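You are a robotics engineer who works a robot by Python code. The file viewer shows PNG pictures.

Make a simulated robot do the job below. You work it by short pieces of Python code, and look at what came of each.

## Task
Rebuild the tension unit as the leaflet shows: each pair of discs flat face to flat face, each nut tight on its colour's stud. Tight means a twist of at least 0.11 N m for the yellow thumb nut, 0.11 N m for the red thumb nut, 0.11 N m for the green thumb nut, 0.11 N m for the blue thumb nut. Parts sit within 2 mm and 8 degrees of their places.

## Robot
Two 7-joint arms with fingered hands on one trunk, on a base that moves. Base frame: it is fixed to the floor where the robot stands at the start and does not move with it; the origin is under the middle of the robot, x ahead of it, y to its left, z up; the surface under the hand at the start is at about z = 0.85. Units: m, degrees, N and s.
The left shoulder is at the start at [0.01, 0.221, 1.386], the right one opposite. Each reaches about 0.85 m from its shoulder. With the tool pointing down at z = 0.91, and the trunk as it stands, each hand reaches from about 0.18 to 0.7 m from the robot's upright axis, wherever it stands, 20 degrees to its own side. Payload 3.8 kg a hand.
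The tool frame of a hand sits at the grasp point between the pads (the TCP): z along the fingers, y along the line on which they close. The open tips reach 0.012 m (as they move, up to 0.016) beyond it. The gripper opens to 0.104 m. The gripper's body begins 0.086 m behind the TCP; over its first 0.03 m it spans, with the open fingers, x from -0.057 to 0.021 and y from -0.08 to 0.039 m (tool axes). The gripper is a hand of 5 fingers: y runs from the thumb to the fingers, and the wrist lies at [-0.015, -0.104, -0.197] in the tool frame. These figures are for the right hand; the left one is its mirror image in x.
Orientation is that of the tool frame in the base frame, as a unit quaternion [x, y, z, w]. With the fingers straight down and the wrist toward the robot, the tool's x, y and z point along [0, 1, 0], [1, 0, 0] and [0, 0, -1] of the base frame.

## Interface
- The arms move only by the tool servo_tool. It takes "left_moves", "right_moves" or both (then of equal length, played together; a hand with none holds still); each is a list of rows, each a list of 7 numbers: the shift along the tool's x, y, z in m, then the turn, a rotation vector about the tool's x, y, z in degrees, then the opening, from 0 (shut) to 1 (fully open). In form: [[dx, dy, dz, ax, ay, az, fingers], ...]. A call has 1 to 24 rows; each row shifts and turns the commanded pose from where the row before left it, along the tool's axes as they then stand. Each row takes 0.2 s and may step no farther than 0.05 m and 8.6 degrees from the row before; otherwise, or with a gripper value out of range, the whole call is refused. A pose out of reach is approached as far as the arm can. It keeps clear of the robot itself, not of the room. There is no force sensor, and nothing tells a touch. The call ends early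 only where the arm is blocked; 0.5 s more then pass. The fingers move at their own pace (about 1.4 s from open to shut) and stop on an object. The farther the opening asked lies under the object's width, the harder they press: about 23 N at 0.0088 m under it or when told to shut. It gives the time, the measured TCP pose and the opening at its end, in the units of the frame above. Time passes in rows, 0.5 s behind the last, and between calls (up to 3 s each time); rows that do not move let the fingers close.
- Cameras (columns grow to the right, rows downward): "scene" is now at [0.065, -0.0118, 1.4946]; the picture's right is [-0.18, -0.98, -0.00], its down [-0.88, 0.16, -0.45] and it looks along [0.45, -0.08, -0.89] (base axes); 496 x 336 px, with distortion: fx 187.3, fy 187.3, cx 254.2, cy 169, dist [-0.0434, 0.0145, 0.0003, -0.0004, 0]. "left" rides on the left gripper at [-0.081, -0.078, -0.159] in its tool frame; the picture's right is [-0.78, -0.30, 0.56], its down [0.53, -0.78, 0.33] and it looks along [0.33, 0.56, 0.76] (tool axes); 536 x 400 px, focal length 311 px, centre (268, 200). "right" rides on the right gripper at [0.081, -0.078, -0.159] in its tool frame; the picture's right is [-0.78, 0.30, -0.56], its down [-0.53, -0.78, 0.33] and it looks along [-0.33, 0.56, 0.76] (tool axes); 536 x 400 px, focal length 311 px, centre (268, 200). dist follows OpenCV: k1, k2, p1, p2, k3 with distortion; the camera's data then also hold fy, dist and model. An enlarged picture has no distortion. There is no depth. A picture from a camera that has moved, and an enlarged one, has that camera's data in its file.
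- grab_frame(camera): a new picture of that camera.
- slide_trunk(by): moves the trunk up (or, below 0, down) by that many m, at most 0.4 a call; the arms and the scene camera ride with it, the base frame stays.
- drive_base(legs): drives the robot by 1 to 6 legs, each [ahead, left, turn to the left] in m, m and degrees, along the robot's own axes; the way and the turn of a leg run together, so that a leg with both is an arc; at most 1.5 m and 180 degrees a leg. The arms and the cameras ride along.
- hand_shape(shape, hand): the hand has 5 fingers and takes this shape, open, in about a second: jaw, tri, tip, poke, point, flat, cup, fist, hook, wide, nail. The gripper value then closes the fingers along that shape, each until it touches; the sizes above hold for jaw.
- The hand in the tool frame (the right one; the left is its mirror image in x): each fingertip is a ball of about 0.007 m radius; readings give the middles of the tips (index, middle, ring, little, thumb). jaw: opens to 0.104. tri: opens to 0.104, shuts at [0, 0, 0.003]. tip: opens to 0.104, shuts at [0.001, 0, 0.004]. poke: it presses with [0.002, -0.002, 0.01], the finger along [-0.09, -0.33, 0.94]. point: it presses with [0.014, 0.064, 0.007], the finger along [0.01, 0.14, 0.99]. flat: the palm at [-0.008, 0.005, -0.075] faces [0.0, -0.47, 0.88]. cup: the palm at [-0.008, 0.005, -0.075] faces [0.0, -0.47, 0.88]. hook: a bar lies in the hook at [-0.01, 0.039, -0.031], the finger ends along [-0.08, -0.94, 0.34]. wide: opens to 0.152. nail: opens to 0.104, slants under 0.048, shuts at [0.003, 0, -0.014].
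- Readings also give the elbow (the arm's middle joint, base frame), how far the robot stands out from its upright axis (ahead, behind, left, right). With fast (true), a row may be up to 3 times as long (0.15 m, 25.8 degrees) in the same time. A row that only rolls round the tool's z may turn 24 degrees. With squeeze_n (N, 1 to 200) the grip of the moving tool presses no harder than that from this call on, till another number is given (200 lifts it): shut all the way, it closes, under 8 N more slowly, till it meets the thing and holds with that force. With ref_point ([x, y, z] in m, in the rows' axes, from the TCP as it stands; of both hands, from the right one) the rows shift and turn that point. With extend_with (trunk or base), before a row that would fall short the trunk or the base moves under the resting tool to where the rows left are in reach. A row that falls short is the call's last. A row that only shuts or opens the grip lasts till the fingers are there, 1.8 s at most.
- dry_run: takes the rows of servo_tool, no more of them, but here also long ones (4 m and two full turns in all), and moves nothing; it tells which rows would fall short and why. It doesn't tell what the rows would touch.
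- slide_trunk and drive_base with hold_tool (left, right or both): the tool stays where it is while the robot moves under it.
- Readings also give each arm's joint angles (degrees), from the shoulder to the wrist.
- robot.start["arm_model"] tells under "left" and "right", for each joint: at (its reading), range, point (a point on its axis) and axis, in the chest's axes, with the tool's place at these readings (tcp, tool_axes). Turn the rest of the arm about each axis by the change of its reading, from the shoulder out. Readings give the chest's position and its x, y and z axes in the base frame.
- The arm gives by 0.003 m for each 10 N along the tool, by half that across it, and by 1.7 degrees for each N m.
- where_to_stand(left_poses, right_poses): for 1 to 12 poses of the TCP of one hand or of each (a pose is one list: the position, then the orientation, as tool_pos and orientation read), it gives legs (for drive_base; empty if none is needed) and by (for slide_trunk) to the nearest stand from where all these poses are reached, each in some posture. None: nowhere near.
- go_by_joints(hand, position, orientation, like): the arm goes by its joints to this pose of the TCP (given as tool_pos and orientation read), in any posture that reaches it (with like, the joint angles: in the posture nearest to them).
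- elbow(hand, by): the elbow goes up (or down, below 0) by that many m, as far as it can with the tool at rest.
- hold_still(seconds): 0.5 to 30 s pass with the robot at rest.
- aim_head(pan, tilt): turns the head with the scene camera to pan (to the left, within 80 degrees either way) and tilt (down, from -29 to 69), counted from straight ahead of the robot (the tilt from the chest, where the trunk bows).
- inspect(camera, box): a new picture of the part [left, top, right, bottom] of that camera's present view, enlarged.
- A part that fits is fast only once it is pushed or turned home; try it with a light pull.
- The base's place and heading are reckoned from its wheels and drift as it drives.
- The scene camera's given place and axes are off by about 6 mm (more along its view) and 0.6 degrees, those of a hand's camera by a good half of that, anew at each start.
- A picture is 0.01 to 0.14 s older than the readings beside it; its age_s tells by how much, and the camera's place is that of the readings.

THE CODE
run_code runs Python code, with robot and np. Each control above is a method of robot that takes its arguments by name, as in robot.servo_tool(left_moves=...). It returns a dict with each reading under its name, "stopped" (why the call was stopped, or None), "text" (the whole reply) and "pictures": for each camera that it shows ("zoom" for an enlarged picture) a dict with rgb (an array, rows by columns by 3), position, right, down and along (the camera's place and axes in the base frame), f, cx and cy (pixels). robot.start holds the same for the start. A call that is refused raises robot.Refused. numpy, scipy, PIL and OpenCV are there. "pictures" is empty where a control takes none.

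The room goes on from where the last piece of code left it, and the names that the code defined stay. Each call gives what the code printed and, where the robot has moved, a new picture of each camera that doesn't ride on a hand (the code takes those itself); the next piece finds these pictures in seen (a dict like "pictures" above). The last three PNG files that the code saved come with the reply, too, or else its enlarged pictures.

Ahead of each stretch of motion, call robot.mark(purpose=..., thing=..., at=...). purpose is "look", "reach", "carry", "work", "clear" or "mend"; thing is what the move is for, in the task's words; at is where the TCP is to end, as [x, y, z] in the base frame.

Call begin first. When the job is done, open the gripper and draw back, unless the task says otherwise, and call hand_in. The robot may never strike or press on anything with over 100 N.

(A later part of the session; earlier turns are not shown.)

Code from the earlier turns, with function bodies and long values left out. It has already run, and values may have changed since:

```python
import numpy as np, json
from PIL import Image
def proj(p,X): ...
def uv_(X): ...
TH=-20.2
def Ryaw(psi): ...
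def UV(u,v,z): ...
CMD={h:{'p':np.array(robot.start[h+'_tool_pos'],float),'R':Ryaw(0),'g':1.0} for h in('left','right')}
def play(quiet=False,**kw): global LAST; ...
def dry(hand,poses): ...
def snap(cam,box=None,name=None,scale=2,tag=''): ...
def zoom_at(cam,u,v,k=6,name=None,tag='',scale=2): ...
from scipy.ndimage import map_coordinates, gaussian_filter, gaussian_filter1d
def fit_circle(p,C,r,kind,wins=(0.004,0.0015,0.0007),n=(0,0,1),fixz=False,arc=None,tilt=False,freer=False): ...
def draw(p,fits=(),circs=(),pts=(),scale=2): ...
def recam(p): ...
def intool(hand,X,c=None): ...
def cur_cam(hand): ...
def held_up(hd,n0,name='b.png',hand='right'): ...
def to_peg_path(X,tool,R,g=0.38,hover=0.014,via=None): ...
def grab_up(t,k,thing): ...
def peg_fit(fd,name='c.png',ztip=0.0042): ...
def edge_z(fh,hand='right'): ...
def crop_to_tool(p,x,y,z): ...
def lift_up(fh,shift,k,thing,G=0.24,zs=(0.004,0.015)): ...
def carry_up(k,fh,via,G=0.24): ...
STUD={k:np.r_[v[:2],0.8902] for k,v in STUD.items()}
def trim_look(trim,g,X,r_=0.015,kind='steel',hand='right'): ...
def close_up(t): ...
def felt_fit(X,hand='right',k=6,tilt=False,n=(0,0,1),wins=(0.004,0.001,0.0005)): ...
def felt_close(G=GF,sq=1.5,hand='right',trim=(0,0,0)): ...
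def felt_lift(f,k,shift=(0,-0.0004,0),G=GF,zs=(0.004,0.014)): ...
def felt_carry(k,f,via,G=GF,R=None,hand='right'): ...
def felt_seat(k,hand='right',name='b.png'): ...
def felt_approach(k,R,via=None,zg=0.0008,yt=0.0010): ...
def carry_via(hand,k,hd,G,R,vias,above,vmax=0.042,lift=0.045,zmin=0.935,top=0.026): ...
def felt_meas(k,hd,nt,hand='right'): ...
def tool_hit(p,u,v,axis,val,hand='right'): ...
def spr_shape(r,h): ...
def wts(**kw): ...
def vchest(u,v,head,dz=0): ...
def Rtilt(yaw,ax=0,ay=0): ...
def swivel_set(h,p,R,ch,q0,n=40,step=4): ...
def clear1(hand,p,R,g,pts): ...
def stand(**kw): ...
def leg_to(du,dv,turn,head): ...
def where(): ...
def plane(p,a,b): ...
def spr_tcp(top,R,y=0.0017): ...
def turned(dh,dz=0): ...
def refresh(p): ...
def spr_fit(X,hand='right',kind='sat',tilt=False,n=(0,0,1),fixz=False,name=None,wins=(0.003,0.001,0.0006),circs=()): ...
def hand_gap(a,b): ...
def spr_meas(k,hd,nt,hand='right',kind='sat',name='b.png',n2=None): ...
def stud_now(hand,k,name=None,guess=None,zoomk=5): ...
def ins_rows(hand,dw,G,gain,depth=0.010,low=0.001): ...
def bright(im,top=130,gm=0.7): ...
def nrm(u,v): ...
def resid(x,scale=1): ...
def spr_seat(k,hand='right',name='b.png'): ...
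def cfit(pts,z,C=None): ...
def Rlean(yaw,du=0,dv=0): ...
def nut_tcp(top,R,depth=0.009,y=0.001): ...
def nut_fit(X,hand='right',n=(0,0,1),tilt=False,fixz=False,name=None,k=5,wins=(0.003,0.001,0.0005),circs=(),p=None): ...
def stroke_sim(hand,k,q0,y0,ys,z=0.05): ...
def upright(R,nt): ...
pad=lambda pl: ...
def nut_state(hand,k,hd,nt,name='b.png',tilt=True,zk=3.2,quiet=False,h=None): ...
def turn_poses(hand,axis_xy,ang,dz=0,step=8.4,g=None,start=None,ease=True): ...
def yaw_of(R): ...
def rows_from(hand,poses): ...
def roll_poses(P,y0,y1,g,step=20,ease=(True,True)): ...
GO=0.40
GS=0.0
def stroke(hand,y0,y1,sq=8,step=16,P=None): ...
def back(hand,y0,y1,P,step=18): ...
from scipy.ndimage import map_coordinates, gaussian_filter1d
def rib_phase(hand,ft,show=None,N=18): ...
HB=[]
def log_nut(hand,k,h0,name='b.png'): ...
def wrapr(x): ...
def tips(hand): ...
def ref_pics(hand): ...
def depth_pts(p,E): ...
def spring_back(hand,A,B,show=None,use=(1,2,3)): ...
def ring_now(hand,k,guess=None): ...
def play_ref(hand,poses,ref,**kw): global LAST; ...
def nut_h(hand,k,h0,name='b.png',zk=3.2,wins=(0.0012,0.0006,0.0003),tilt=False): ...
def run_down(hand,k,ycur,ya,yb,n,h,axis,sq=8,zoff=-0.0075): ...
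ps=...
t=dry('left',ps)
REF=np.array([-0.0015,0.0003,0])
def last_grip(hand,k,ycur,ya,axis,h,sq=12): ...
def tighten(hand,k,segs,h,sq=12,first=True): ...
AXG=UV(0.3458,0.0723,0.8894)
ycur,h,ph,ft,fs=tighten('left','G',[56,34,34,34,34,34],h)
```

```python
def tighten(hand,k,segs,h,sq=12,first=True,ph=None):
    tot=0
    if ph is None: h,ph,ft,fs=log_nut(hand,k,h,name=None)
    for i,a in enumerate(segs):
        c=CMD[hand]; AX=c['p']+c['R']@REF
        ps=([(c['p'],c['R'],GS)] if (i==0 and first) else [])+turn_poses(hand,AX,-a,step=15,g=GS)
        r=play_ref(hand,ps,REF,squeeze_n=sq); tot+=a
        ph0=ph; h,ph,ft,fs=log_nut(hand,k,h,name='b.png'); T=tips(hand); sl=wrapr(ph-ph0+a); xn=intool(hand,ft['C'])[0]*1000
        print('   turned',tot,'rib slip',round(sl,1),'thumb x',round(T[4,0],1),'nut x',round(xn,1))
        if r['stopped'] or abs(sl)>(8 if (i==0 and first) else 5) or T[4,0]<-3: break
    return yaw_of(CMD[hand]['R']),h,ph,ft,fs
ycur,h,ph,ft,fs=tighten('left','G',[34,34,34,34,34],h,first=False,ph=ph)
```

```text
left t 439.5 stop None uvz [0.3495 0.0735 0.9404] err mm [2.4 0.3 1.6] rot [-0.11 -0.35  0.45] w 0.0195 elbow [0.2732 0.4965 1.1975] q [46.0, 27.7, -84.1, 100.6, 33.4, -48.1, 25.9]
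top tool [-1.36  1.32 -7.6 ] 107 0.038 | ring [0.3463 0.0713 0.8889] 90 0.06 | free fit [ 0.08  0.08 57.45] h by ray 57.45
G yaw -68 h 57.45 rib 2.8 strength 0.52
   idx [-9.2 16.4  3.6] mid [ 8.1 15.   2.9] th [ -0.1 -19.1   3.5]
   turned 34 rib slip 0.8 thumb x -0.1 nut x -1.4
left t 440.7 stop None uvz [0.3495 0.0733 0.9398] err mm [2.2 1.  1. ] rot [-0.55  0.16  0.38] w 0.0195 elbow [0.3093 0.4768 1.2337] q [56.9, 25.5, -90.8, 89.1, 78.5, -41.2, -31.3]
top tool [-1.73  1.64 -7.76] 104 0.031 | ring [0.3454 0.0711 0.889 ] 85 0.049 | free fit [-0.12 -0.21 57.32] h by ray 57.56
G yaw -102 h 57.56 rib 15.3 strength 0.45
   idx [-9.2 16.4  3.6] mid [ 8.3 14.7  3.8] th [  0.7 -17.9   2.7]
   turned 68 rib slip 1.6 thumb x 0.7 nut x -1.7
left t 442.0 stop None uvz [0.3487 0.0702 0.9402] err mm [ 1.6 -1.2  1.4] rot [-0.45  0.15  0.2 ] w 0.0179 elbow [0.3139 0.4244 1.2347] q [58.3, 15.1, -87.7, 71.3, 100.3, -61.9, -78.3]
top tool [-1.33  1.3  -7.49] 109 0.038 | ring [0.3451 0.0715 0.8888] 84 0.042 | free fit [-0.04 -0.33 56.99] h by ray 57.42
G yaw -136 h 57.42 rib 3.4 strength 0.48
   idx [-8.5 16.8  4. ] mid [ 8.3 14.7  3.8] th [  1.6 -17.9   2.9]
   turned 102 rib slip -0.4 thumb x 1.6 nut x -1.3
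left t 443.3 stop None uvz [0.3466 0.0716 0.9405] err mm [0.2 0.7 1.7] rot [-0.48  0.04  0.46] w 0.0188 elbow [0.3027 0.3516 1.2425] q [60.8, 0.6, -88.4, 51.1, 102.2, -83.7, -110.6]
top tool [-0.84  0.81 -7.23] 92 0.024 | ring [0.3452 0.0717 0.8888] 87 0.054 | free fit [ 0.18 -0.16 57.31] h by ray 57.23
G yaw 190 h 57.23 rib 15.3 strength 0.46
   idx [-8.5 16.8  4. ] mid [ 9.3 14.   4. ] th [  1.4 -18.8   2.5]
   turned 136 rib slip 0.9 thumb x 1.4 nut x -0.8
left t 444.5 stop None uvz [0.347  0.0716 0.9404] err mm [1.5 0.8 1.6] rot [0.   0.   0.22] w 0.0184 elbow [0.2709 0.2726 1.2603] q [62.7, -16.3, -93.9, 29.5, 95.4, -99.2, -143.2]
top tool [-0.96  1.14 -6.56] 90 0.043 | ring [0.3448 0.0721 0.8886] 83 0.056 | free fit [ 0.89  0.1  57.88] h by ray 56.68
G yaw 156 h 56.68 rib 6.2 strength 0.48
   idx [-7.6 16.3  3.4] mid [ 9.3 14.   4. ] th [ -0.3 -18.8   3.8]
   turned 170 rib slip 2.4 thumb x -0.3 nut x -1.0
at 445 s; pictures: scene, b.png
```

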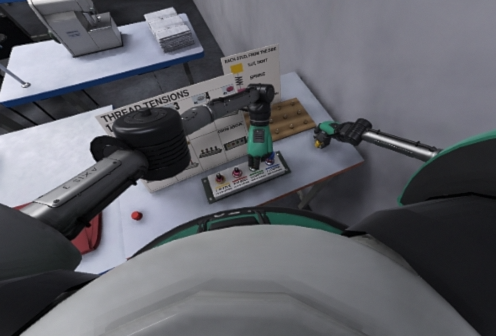

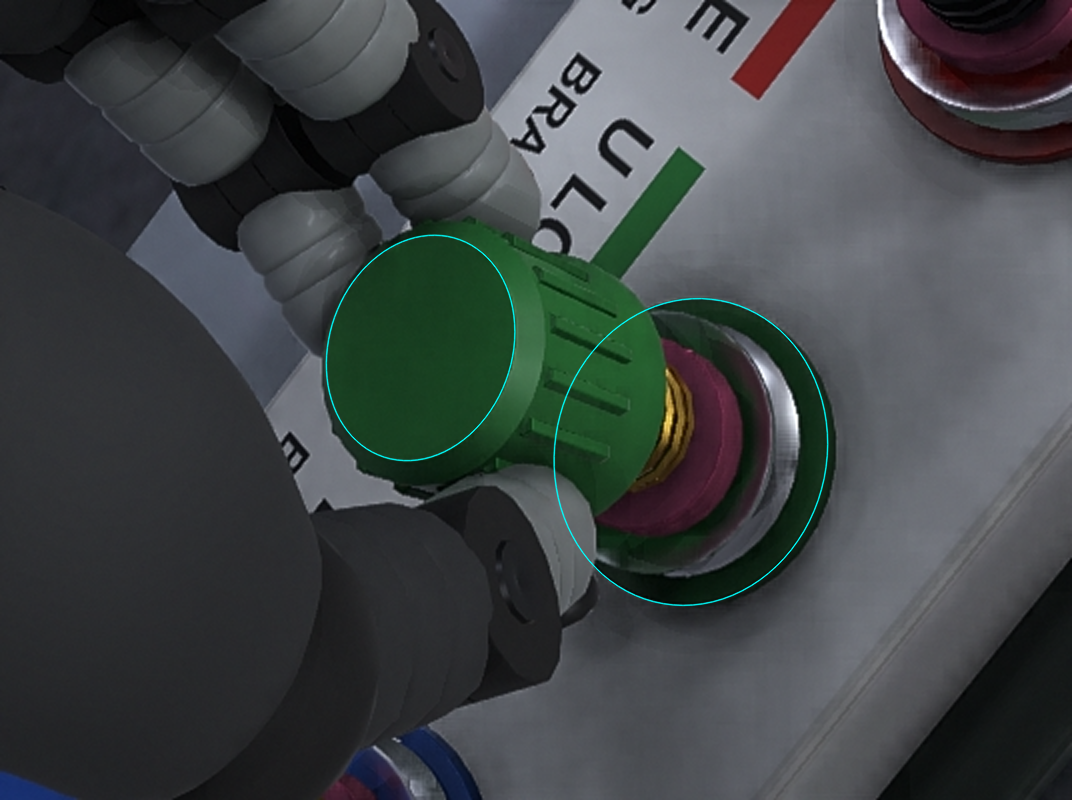

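```python
ycur,h,ph,ft,fs=tighten('left','G',[19],h,first=False,ph=ph)
```

```text
left t 445.5 stop None uvz [0.3464 0.0717 0.94  ] err mm [1.4 0.7 1.2] rot [ 0.05 -0.22  0.36] w 0.0187 elbow [0.2499 0.245  1.2658] q [62.7, -22.5, -98.4, 24.0, 89.6, -103.0, -159.6]
top tool [-1.15  1.26 -7.06] 84 0.044 | ring [0.3449 0.0727 0.8893] 81 0.053 | free fit [ 0.89 -0.27 57.8 ] h by ray 56.55
G yaw 137 h 56.55 rib 11.0 strength 0.44
   idx [-7.6 16.3  3.4] mid [ 9.2 13.7  2.7] th [  0.  -18.2   3.6]
   turned 19 rib slip 1.3 thumb x 0.0 nut x -1.1
at 445 s; pictures: scene, b.png
```

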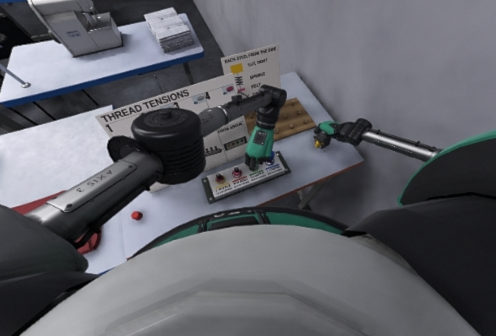

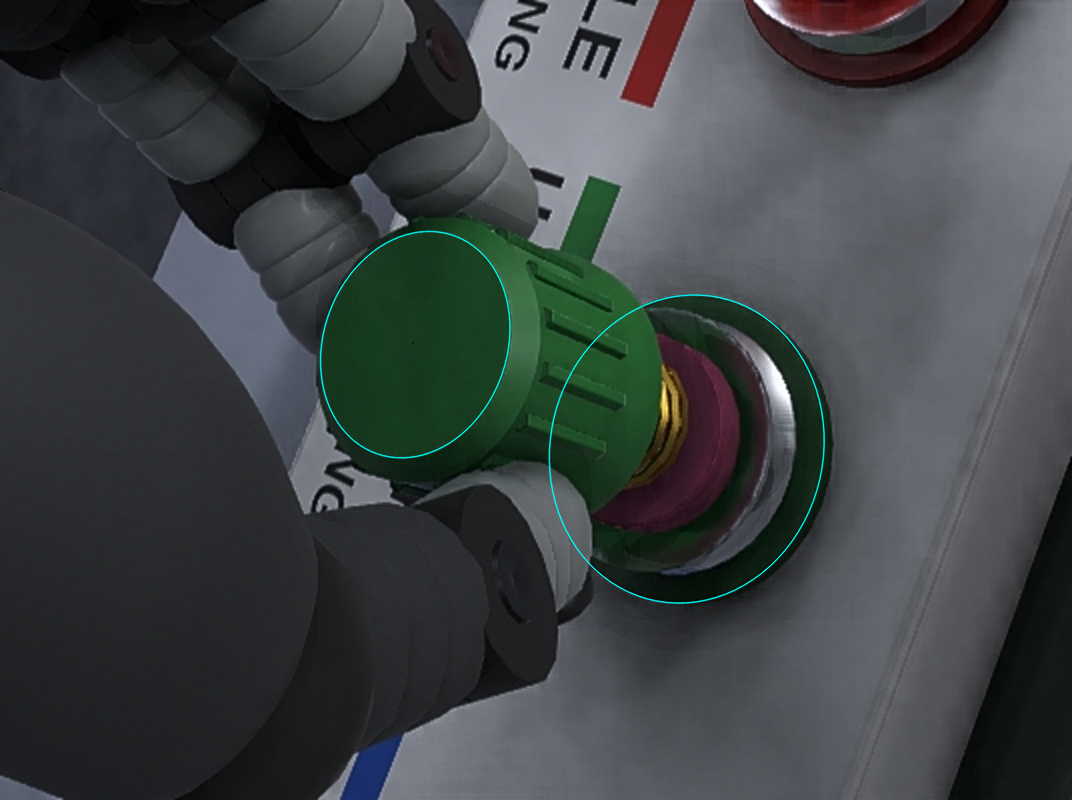

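```python
AXG=UV(0.3462,0.072,0.889)
last_grip('left','G',-222.5,0,AXG,0.057)
ycur,h,ph,ft,fs=tighten('left','G',[34,34,34,34,34],0.057)
```

```text
left t 449.9 stop None uvz [0.3476 0.0734 0.9395] err mm [ 1.7 -0.1  1.5] rot [-0.41 -0.01  0.41] w 0.0408 elbow [0.1953 0.4128 1.1275] q [25.8, 7.9, -70.5, 95.4, -10.0, -91.5, 81.9]
top tool [-0.4   0.77 -7.22] 114 0.041 | ring [0.3464 0.0734 0.8888] 80 0.063 | free fit [-0.41 -0.58 57.23] h by ray 56.41
G yaw 0 h 56.41 rib 10.8 strength 0.54
left t 452.0 stop None uvz [0.3495 0.0733 0.9384] err mm [ 2.7 -0.1  0.4] rot [-0.26 -0.32  0.31] w 0.0167 elbow [0.2263 0.4691 1.1469] q [31.7, 20.4, -74.5, 102.6, 5.2, -69.9, 57.1]
top tool [-1.68  0.96 -7.86] 120 0.032 | ring [0.3466 0.0715 0.8889] 83 0.055 | free fit [ 0.09 -0.05 56.81] h by ray 56.94
G yaw -34 h 56.94 rib 7.2 strength 0.43
   idx [-9.  16.5  4.5] mid [ 8.8 12.   2.9] th [ -1.5 -17.8   2.5]
   turned 34 rib slip 8.0 thumb x -1.5 nut x -1.7
left t 453.3 stop None uvz [0.3496 0.0734 0.9394] err mm [2.1 0.6 1.4] rot [-0.46 -0.12  0.49] w 0.0166 elbow [0.269  0.4965 1.1895] q [43.3, 27.4, -80.9, 100.2, 33.8, -48.6, 22.2]
top tool [-1.77  1.09 -7.51] 109 0.034 | ring [0.3463 0.0713 0.8884] 85 0.053 | free fit [-0.18 -0.02 57.3 ] h by ray 57.14
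G yaw -68 h 57.14 rib 0.4 strength 0.45
   idx [-9.  16.5  4.5] mid [ 8.8 12.   2.9] th [ -1.5 -17.8   2.5]
   turned 68 rib slip 4.7 thumb x -1.5 nut x -1.8
left t 454.7 stop None uvz [0.3503 0.0722 0.9404] err mm [2.6 0.2 2.4] rot [-0.54 -0.2   0.88] w 0.0156 elbow [0.2986 0.4806 1.2254] q [54.1, 25.3, -87.3, 89.0, 76.3, -43.4, -32.1]
top tool [-2.73  1.48 -7.91] 107 0.031 | ring [0.3447 0.0711 0.8889] 83 0.056 | free fit [ 0.15 -0.39 56.5 ] h by ray 57.05
G yaw -102 h 57.05 rib 21.3 strength 0.5
   idx [-9.  16.5  4.5] mid [ 8.8 12.   2.9] th [ -2.8 -18.3   2.6]
   turned 102 rib slip 9.8 thumb x -2.8 nut x -2.7
at 455 s; pictures: scene, b.png
```

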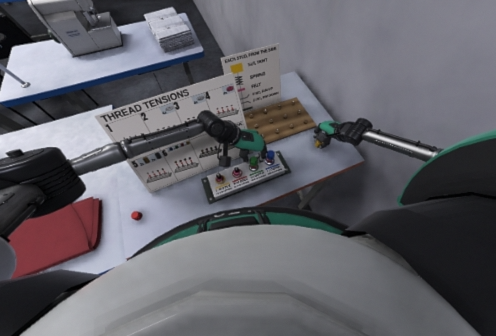

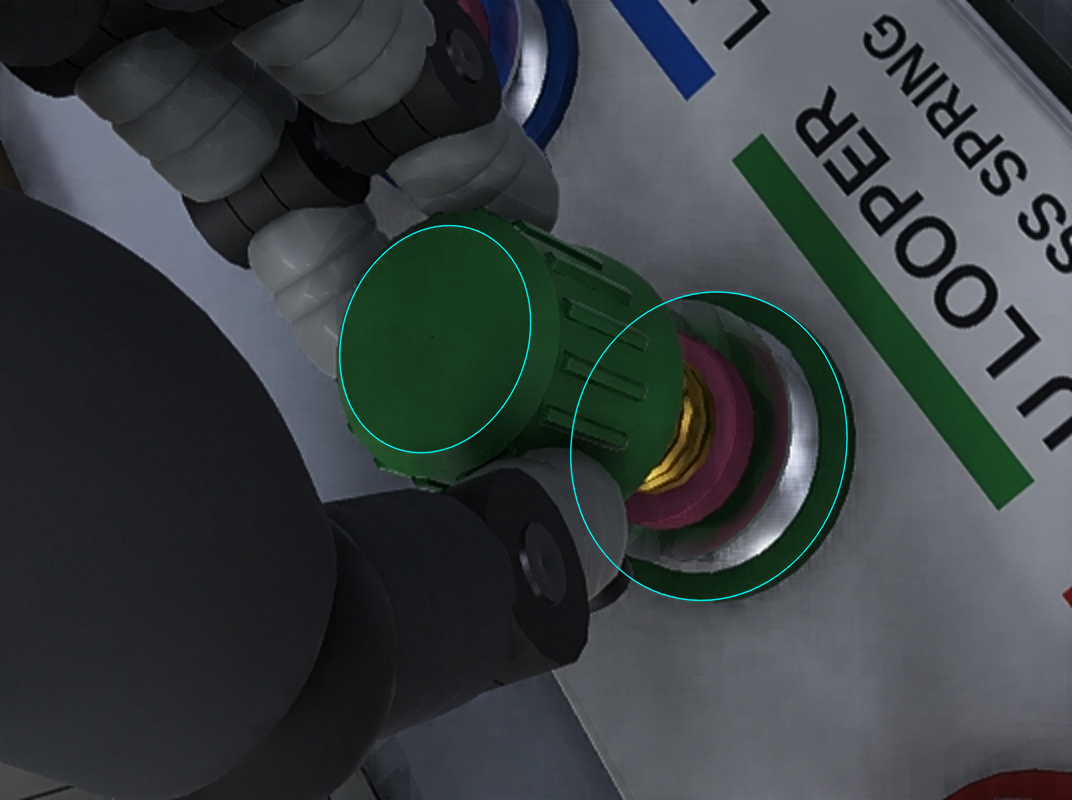

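```python
ycur,h,ph,ft,fs=tighten('left','G',[12],0.057,first=False,ph=ph)
p=snap('left',name='a.png')
```

```text
left t 455.4 stop None uvz [0.3525 0.0716 0.9396] err mm [ 4.8 -0.1  1.6] rot [-0.45 -0.19  0.66] w 0.0163 elbow [0.3036 0.4635 1.2276] q [54.8, 22.3, -86.0, 83.3, 86.8, -49.4, -50.9]
top tool [-2.79  1.72 -7.65] 111 0.032 | ring [0.3443 0.0712 0.8885] 86 0.055 | free fit [ 0.11 -0.16 56.98] h by ray 57.19
G yaw -114 h 57.19 rib 12.1 strength 0.48
   idx [-9.3 17.9  4.7] mid [ 8.8 12.   2.9] th [ -2.8 -18.3   2.6]
   turned 12 rib slip 2.8 thumb x -2.8 nut x -2.8
at 455 s; pictures: scene, b.png, a.png
```

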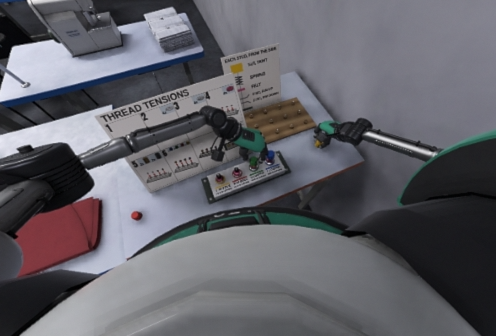

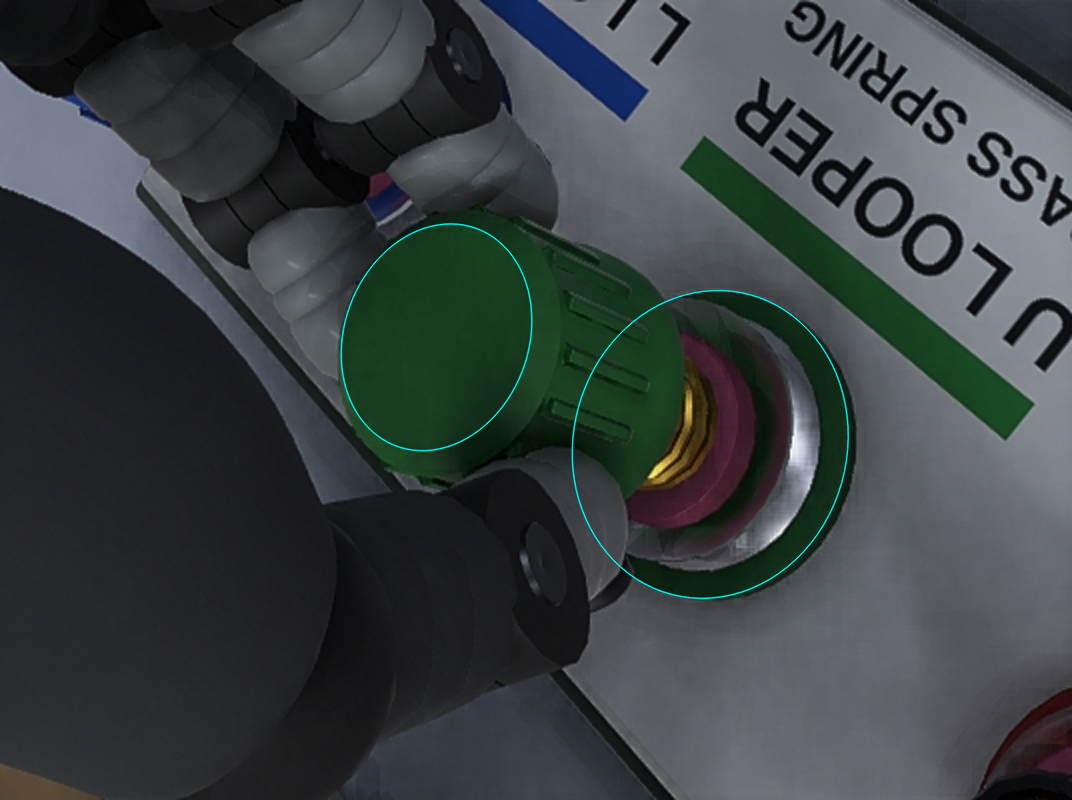

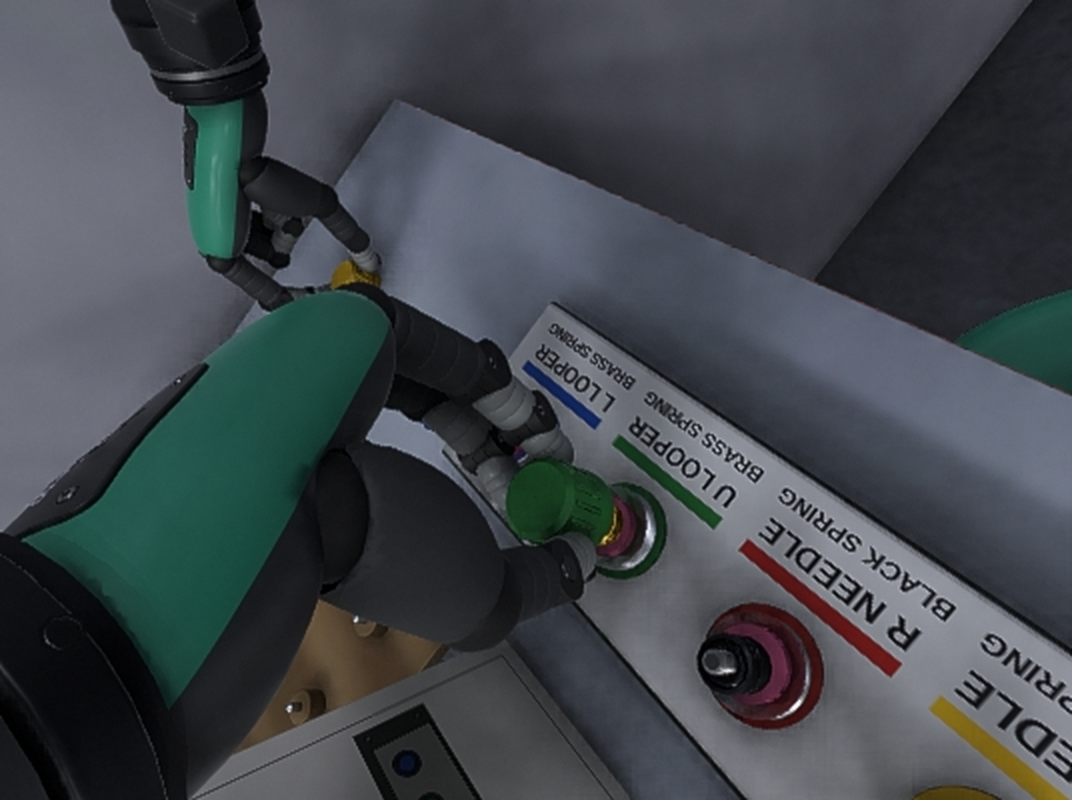

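```python
def finish(hand,k,h,ph,n=4,a=18,sq=12):
    for i in range(n):
        c=CMD[hand]; AX=c['p']+c['R']@REF
        r=play_ref(hand,turn_poses(hand,AX,-a,step=9,g=GS,ease=False),REF,squeeze_n=sq)
        ph0=ph; h,ph,ft,fs=log_nut(hand,k,h,name='b.png'); T=tips(hand); mv=(ph0-ph+2.5)%22.5-2.5; xn=intool(hand,ft['C'])[0]*1000
        print('   nut followed',round(mv,1),'of',a,'thumb x',round(T[4,0],1),'nut x',round(xn,1))
        if r['stopped'] or mv<a*0.45 or T[4,0]<-5.5 or abs(xn)>4.5: break
    return yaw_of(CMD[hand]['R']),h,ph,ft,fs
ycur,h,ph,ft,fs=finish('left','G',0.057,ph)
```

```text
left t 456.1 stop None uvz [0.3516 0.0692 0.94  ] err mm [ 4.1 -2.   2. ] rot [-0.53 -0.22  0.96] w 0.0151 elbow [0.3069 0.4326 1.2238] q [55.7, 16.4, -84.3, 73.7, 95.4, -60.9, -73.1]
top tool [ 2.09  0.04 -9.32] 20 0.077 | ring [0.3482 0.0697 0.8899] 51 0.108 | free fit [-0.71 -5.42 50.39] h by ray 57.43
G yaw -132 h 57.43 rib 14.2 strength 0.19
   idx [-9.2 17.2  5.3] mid [ 9.4 10.7  2.8] th [  5.4 -14.8   1.6]
   nut followed -2.1 of 18 thumb x 5.4 nut x 2.1
at 456 s; pictures: scene, b.png
```

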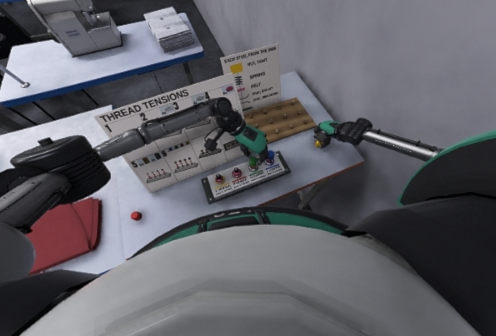

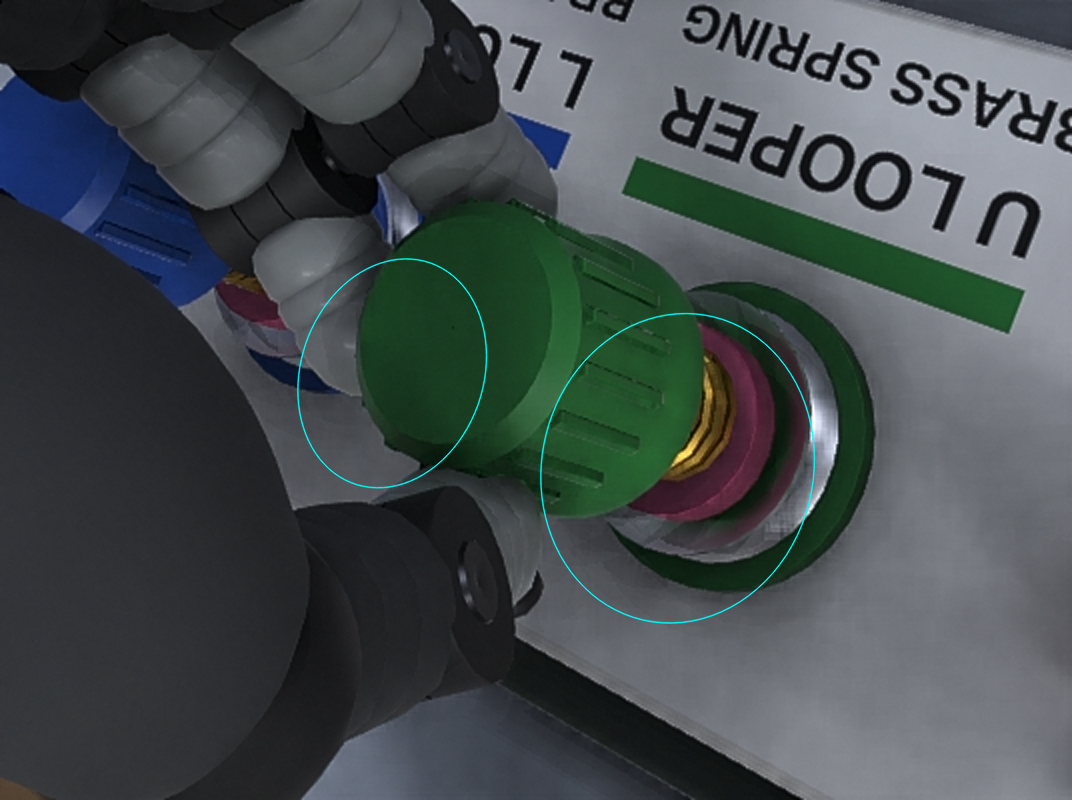

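```python
ph_prev=HB[-2][3]
RP0=ref_pics('left'); c=CMD['left']
r=play(left=[(c['p'],c['R'],0.34)]); tips('left')
RP1=ref_pics('left'); x=spring_back('left',RP0,RP1,use=(1,3,4))
h,ph,ft,fs=log_nut('left','G',0.057,name='a.png'); print('nut moved in the last step',(ph_prev-ph+2.5)%22.5-2.5)
```

```text
left t 457.6 stop None uvz [0.3488 0.0721 0.94  ] err mm [1.3 0.9 2. ] rot [-0.29  0.18  0.35] w 0.035 elbow [0.3061 0.434  1.2246] q [55.6, 16.5, -84.1, 73.7, 95.8, -61.8, -73.5]
   idx [-9.  24.4  4.3] mid [ 9.2 24.8  4.3] th [  1.  -25.1   3.3]
n 162 inl [(1, 1), (3, 135), (4, 4)] shift mm [-4.75 -0.81 -0.7 ] turn deg [-0.193 -0.516  0.568] sd [0.004 0.01  0.009 0.012 0.004 0.002] -> torque about 0.33 Nm
top tool [-0.13  2.3  -6.75] 109 0.035 | ring [0.346  0.0696 0.8878] 85 0.056 | free fit [-0.05  0.16 57.1 ] h by ray 56.93
G yaw -132 h 56.93 rib 6.7 strength 0.46
nut moved in the last step 5.402250698059833
at 458 s; pictures: scene, a.png
```

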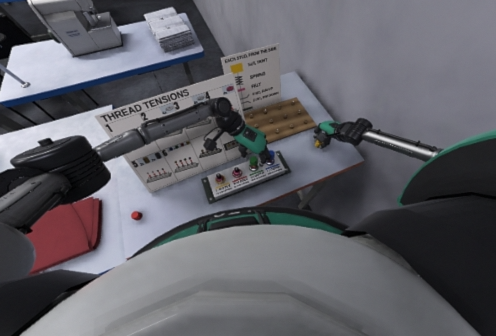

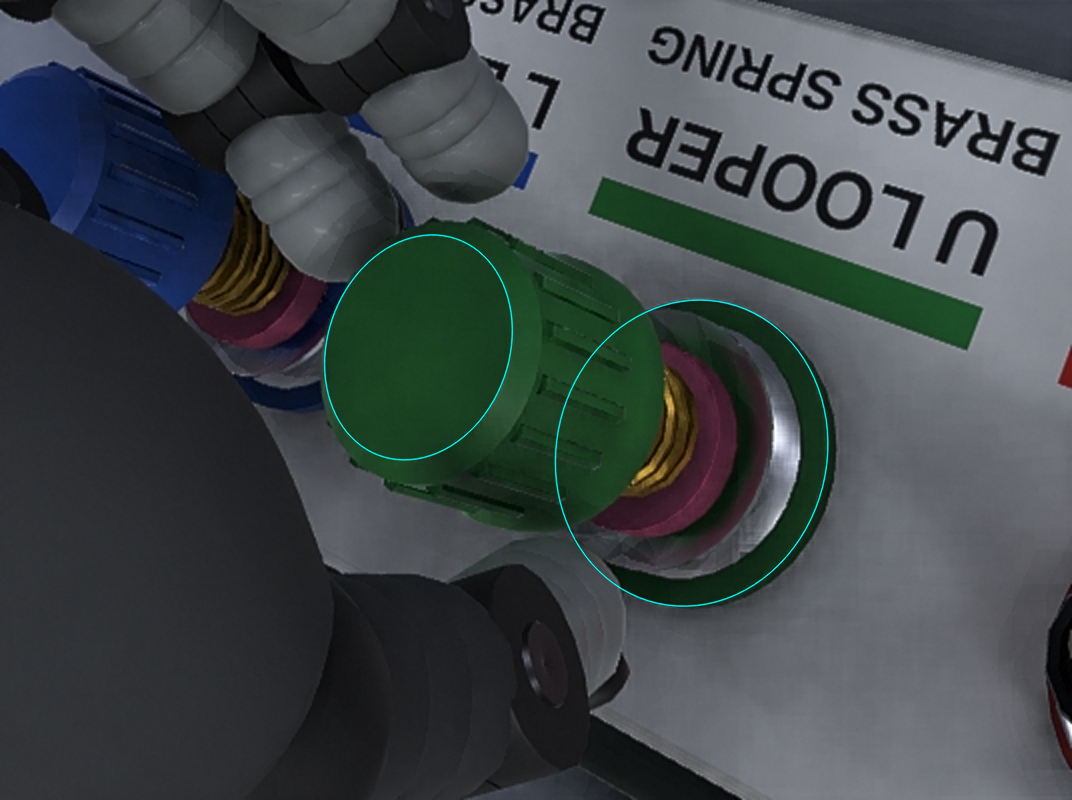

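```python
def final_twist(hand,k,ft,ph,a=26,sq=15,xoff=-0.0007):
    c=CMD[hand]; e=intool(hand,ft['C']); P=c['p']+c['R']@np.array([(e[0]-xoff)*0.8,(e[1]-0.0006)*0.8,0]); y=yaw_of(c['R'])
    r=play(**{hand:[(P,c['R'],0.29),(P,c['R'],GS)]+[(P,Ryaw(y-a*t+TH),GS) for t in (0.2,0.5,0.8,1)]},squeeze_n=sq); T=tips(hand)
    h,ph1,ft,fs=log_nut(hand,k,0.057,name='a.png'); print('nut followed',round((ph-ph1+2.5)%22.5-2.5,1),'of',a)
    return h,ph1,ft,fs
def let_go(hand,k,g=0.38,use=(1,2,3,4)):
    A=ref_pics(hand); c=CMD[hand]
    r=play(**{hand:[(c['p'],c['R'],g)]})
    x=spring_back(hand,A,ref_pics(hand),use=use)
    return log_nut(hand,k,0.057,name='b.png')
robot.mark(purpose="work",thing="green thumb nut",at=[float(x) for x in CMD['left']['p']])
h,ph,ft,fs=final_twist('left','G',ft,ph)
```

```text
left t 459.7 stop None uvz [0.3481 0.068  0.9381] err mm [ 1.2 -1.9  0.1] rot [-0.16 -0.    0.47] w 0.0187 elbow [0.305  0.3736 1.2374] q [58.9, 4.9, -85.8, 57.0, 100.9, -77.9, -99.9]
   idx [-9.2 17.4  4.1] mid [ 8.6 12.   1.8] th [ -4.  -19.4   2.8]
top tool [-3.42  0.41 -7.64] 112 0.037 | ring [0.3453 0.0729 0.889 ] 84 0.056 | free fit [ 0.13  0.11 56.92] h by ray 56.69
G yaw -158 h 56.69 rib 7.1 strength 0.2
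nut followed -0.4 of 26
at 460 s; pictures: scene, a.png
```

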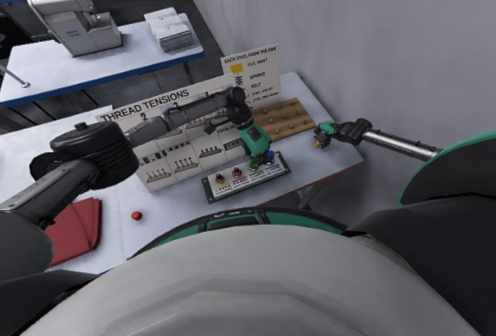

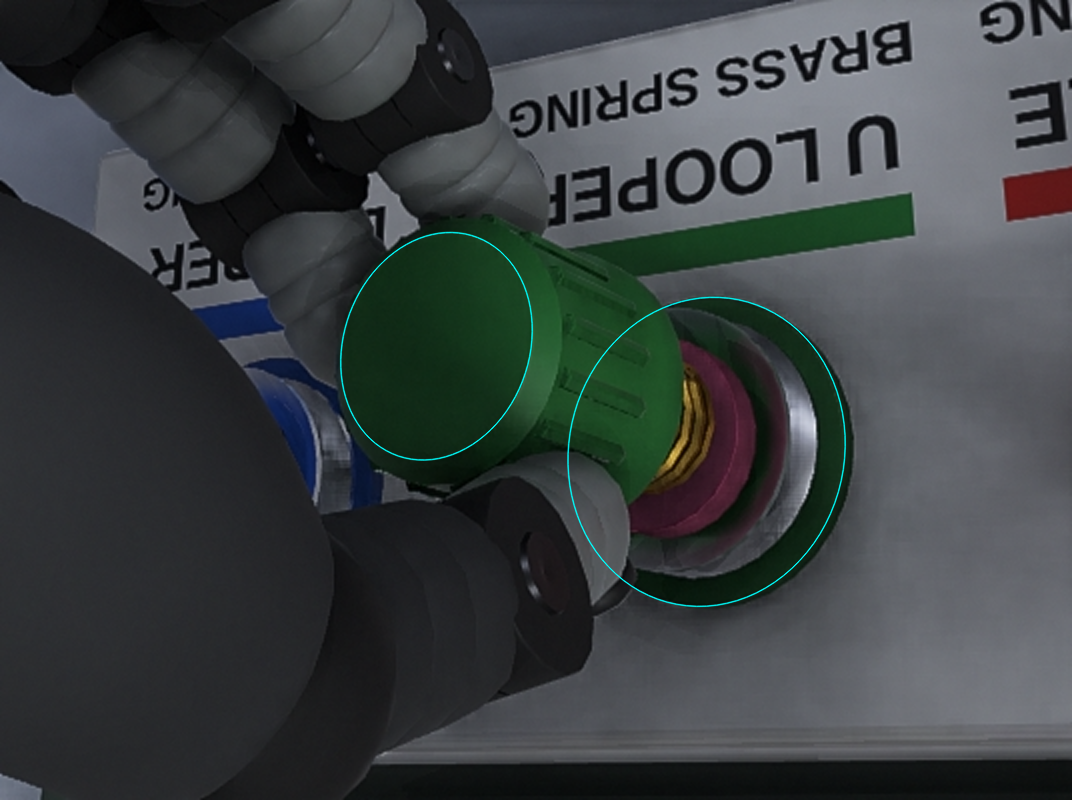

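```python
robot.mark(purpose="clear",thing="green thumb nut",at=[float(x) for x in CMD['left']['p']+[0,0,0.03]])
h,ph,ft,fs=let_go('left','G',use=(1,3,4))
```

```text
left t 461.4 stop None uvz [0.3471 0.0702 0.9393] err mm [0.2 0.3 1.3] rot [0.   0.   0.31] w 0.0395 elbow [0.3037 0.3729 1.235 ] q [58.9, 5.0, -85.9, 57.1, 100.8, -78.1, -99.9]
n 180 inl [(1, 1), (3, 171), (4, 0)] shift mm [-1.79 -0.38  0.13] turn deg [ 0.114 -0.101  0.152] sd [0.004 0.007 0.006 0.007 0.004 0.002] -> torque about 0.09 Nm
top tool [-1.55  0.8  -8.14] 78 0.101 | ring [0.3456 0.0711 0.8892] 88 0.065 | free fit [ 1.56  1.53 59.82] h by ray 56.9
G yaw -158 h 56.9 rib 9.3 strength 0.37
at 461 s; pictures: scene, b.png
```

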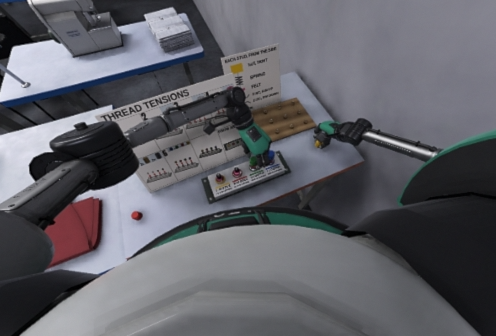

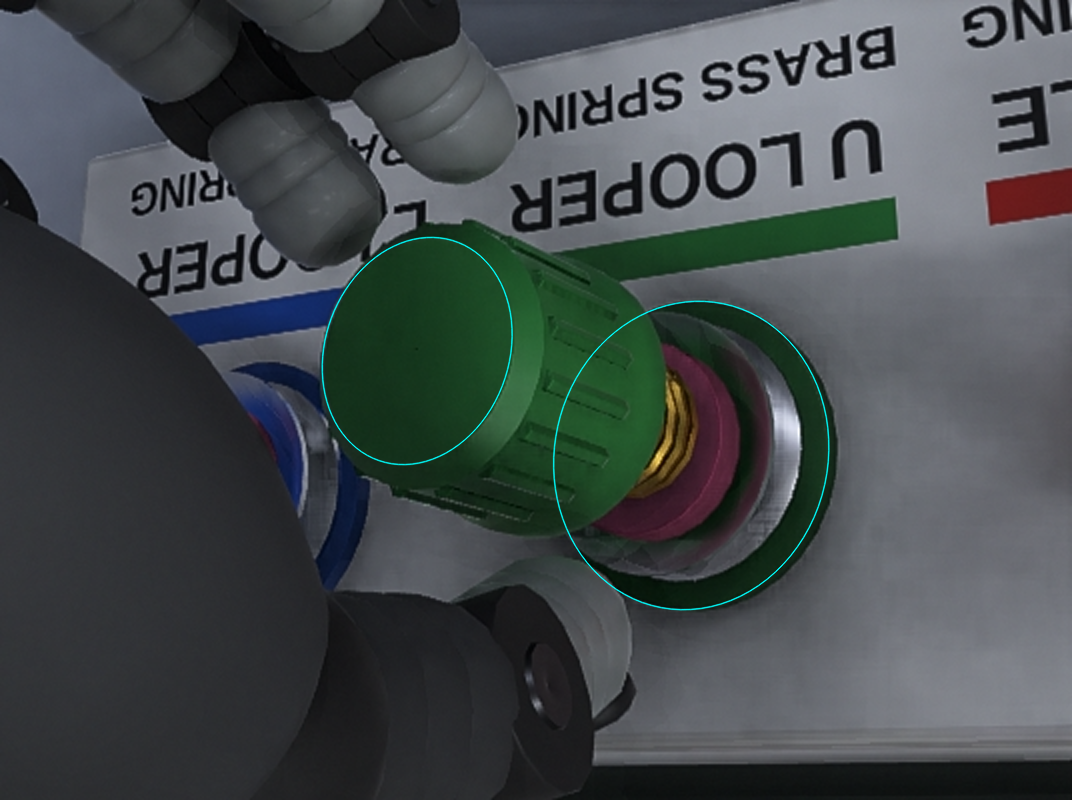

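```python
def top_rect(ft,N=160,r=0.0105):
    p=ft['pic']; g=np.linspace(-r,r,N); X=ft['C']+np.stack(np.meshgrid(g,g,indexing='ij')+(np.zeros((N,N)),),-1) if False else ft['C']+np.stack([*np.meshgrid(g,g,indexing='ij'),np.zeros((N,N))],-1)
    q=proj(p,X.reshape(-1,3)).reshape(N,N,2); im=p['rgb'].astype(float).sum(-1)
    I=map_coordinates(gaussian_filter(im,1.2),[q[...,1]-.5,q[...,0]-.5],order=1); m=np.hypot(*np.meshgrid(g,g))<r*0.95
    L=np.log(I); B=gaussian_filter(L*m,14)/np.maximum(gaussian_filter(m*1.,14),1e-6)
    return (L-B)*m
ims=[top_rect(e[5]) for e in HB[-12:]]
row=lambda a:np.hstack([np.clip(128+x*2500,0,255) for x in a])
Image.fromarray(np.vstack([row(ims[:6]),row(ims[6:])]).astype(np.uint8)).resize((1440,480)).save('a.png')
for e in HB[-12:]: print(e[0],round(e[1]),round(e[2]*1000,2),round(e[3],1),round(e[4],2))
def unwrap(ft,r=0.013):
    p=ft['pic']; C=ft['C']; A=np.arange(0,360,0.5); Z=np.linspace(0.001,0.02,40)
    X=C+np.stack([r*np.cos(np.radians(A))[None]+0*Z[:,None],r*np.sin(np.radians(A))[None]+0*Z[:,None],-Z[:,None]+0*A[None]],-1)
    q=proj(p,X.reshape(-1,3)).reshape(len(Z),len(A),2); o=p['position']; vis=((o[0]-C[0])*np.cos(np.radians(A))+(o[1]-C[1])*np.sin(np.radians(A)))/np.hypot(*(o-C)[:2])>0.3
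    I=np.stack([map_coordinates(p['rgb'][...,k].astype(float),[q[...,1]-.5,q[...,0]-.5],order=1) for k in range(3)],-1)*vis[None,:,None]
    return np.clip(I*2.2,0,255)
Image.fromarray(np.vstack([unwrap(e[5]) for e in HB[-12:]]).astype(np.uint8)).resize((1440,960)).save('b.png')
```

```text
G 190 57.23 15.3 0.46
G 156 56.68 6.2 0.48
G 137 56.55 11.0 0.44
G 0 56.41 10.8 0.54
G -34 56.94 7.2 0.43
G -68 57.14 0.4 0.45
G -102 57.05 21.3 0.5
G -114 57.19 12.1 0.48
G -132 57.43 14.2 0.19
G -132 56.93 6.7 0.46
G -158 56.69 7.1 0.2
G -158 56.9 9.3 0.37
at 461 s; pictures: a.png, b.png
```

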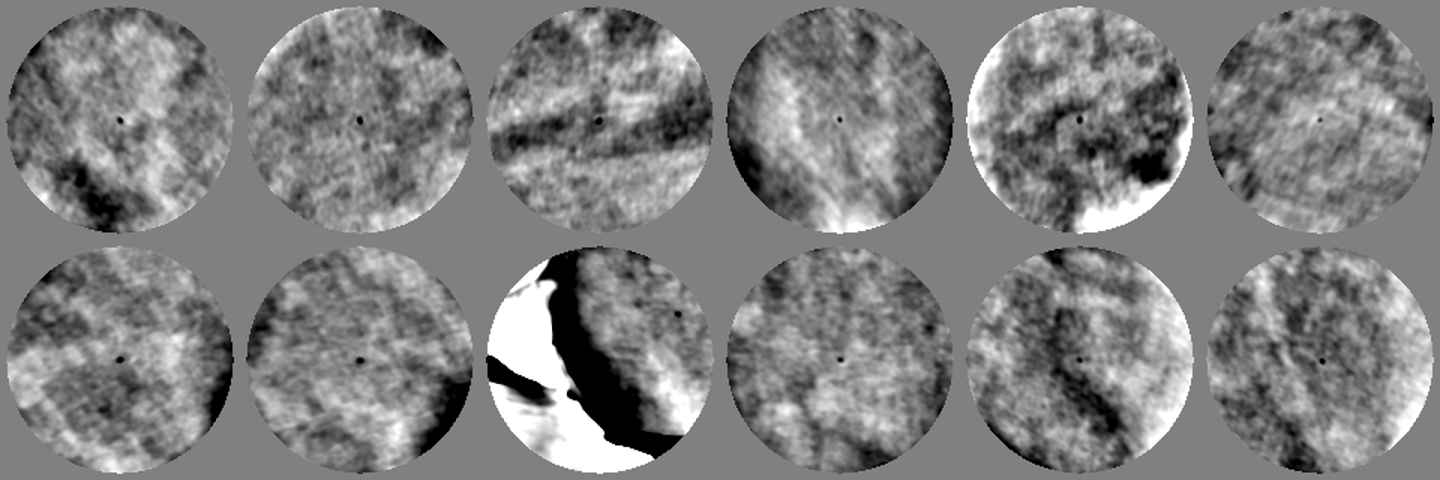

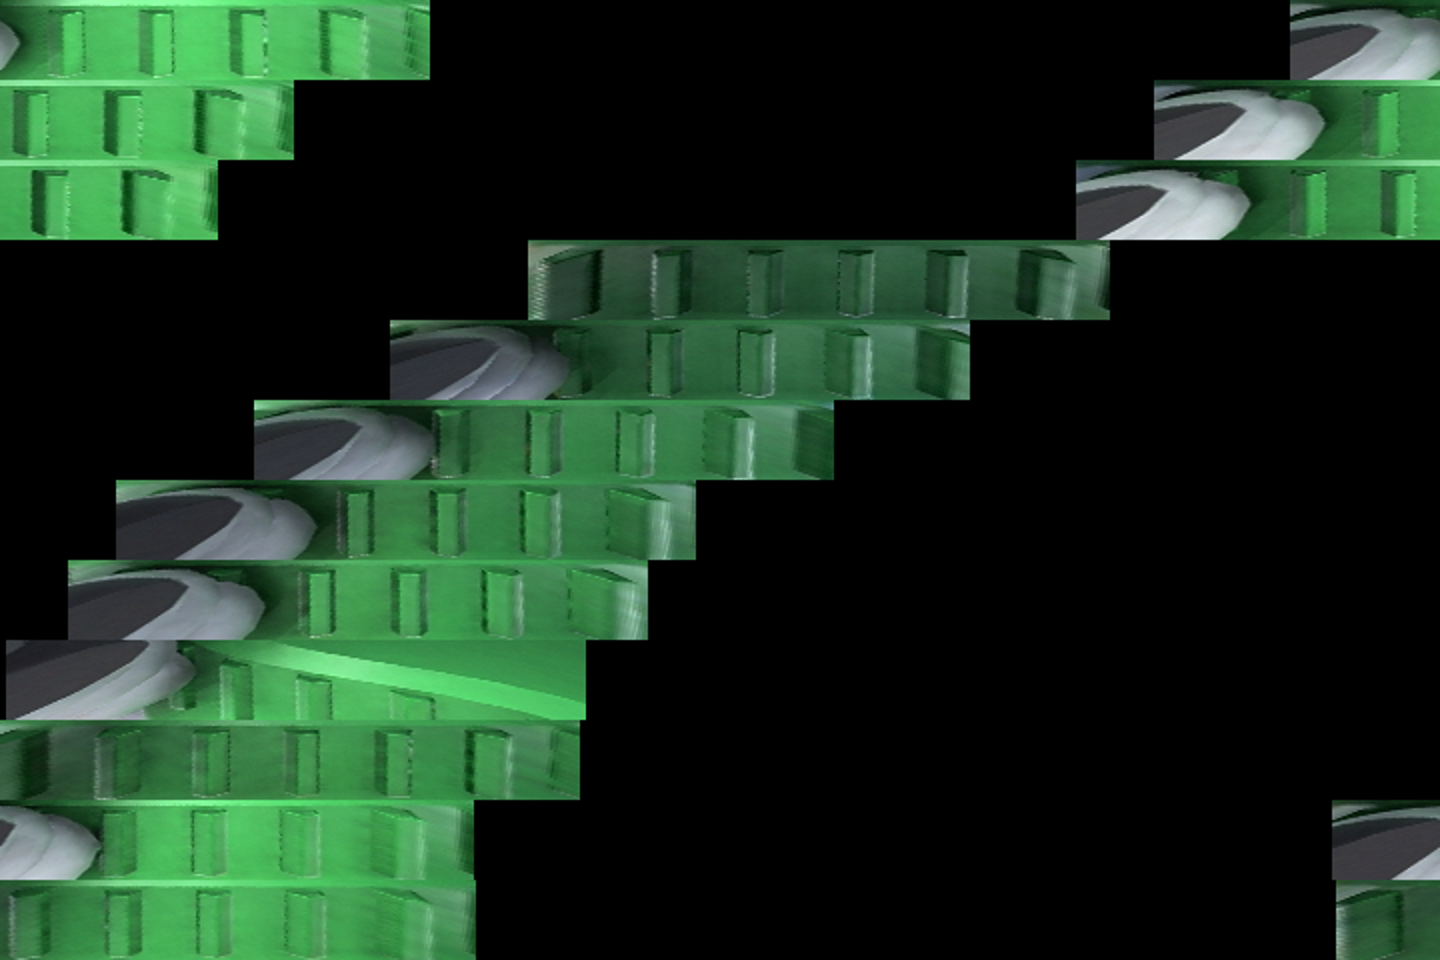

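```python
ph=8.0; REF=np.array([-0.0003,0.0006,0])
c=CMD['left']; P=np.r_[UV(0.3456,0.0711,0)[:2],c['p'][2]]-c['R']@REF; print(c['R'].T@(P-c['p'])*1000)
robot.mark(purpose="work",thing="green thumb nut",at=[float(x) for x in P])
r=play(left=[(P,c['R'],0.29),(P,c['R'],GS)],squeeze_n=18); tips('left')
h,ph,ft,fs=log_nut('left','G',0.057,name='a.png')
def finish(hand,k,h,ph,n=4,a=18,sq=12,frac=0.45):
    for i in range(n):
        c=CMD[hand]; AX=c['p']+c['R']@REF
        r=play_ref(hand,turn_poses(hand,AX,-a,step=9,g=GS,ease=False),REF,squeeze_n=sq)
        ph0=ph; h,ph,ft,fs=log_nut(hand,k,0.057,name='b.png'); T=tips(hand); mv=(ph0-ph+2.5)%22.5-2.5; xn=intool(hand,ft['C'])[0]*1000
        print('   nut followed',round(mv,1),'of',a,'thumb x',round(T[4,0],1),'nut x',round(xn,1))
        if r['stopped'] or mv<a*frac or T[4,0]<-6 or abs(xn)>4.5 or ft['ni']<50: break
    return yaw_of(CMD[hand]['R']),h,ph,ft,fs
ycur,h,ph,ft,fs=finish('left','G',0.057,ph,n=2,sq=18,frac=-1)
```

```text
[-1.3132  0.1998  0.    ]
left t 462.9 stop None uvz [0.3479 0.0714 0.9396] err mm [1.6 0.4 1.6] rot [0.   0.   0.31] w 0.0175 elbow [0.3064 0.3773 1.2366] q [58.9, 5.5, -85.9, 57.9, 100.7, -78.0, -99.6]
   idx [-8.7 14.4  3.7] mid [ 9.  15.4  3.5] th [ -0.6 -18.2   3.7]
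top tool [ 0.19  0.7  -7.5 ] 107 0.035 | ring [0.3457 0.0706 0.8891] 83 0.057 | free fit [ 0.33  0.3  57.03] h by ray 56.44
G yaw -158 h 56.44 rib 8.8 strength 0.31
left t 463.8 stop None uvz [0.3479 0.0712 0.9388] err mm [1.7 0.4 0.8] rot [-0.21  0.27  0.67] w 0.0161 elbow [0.2959 0.3345 1.2448] q [60.5, -2.8, -87.4, 46.4, 99.8, -88.2, -116.6]
top tool [-0.76  1.09 -7.5 ] 89 0.026 | ring [0.3451 0.0715 0.8886] 81 0.049 | free fit [ 0.23  0.13 57.28] h by ray 56.93
G yaw 184 h 56.93 rib 5.2 strength 0.33
   idx [-8.7 14.4  3.7] mid [ 8.4 14.1  4.8] th [ -4.7 -17.7   2.8]
   nut followed 3.6 of 18 thumb x -4.7 nut x -0.8
left t 464.7 stop None uvz [0.3476 0.0714 0.9387] err mm [1.5 0.7 0.7] rot [-0.05  0.1   1.17] w 0.0155 elbow [0.2817 0.2954 1.2529] q [61.8, -11.5, -90.2, 35.1, 96.5, -96.1, -133.4]
top tool [-0.32  1.07 -8.22] 79 0.097 | ring [0.345  0.0714 0.8889] 79 0.059 | free fit [ 5.82  0.82 65.09] h by ray 57.33
G yaw 166 h 57.33 rib 3.3 strength 0.53
   idx [-8.8 15.9  5.4] mid [10.1 12.7  3.5] th [ -7.2 -17.7   2.2]
   nut followed 2.0 of 18 thumb x -7.2 nut x -0.3
at 465 s; pictures: scene, a.png, b.png
```

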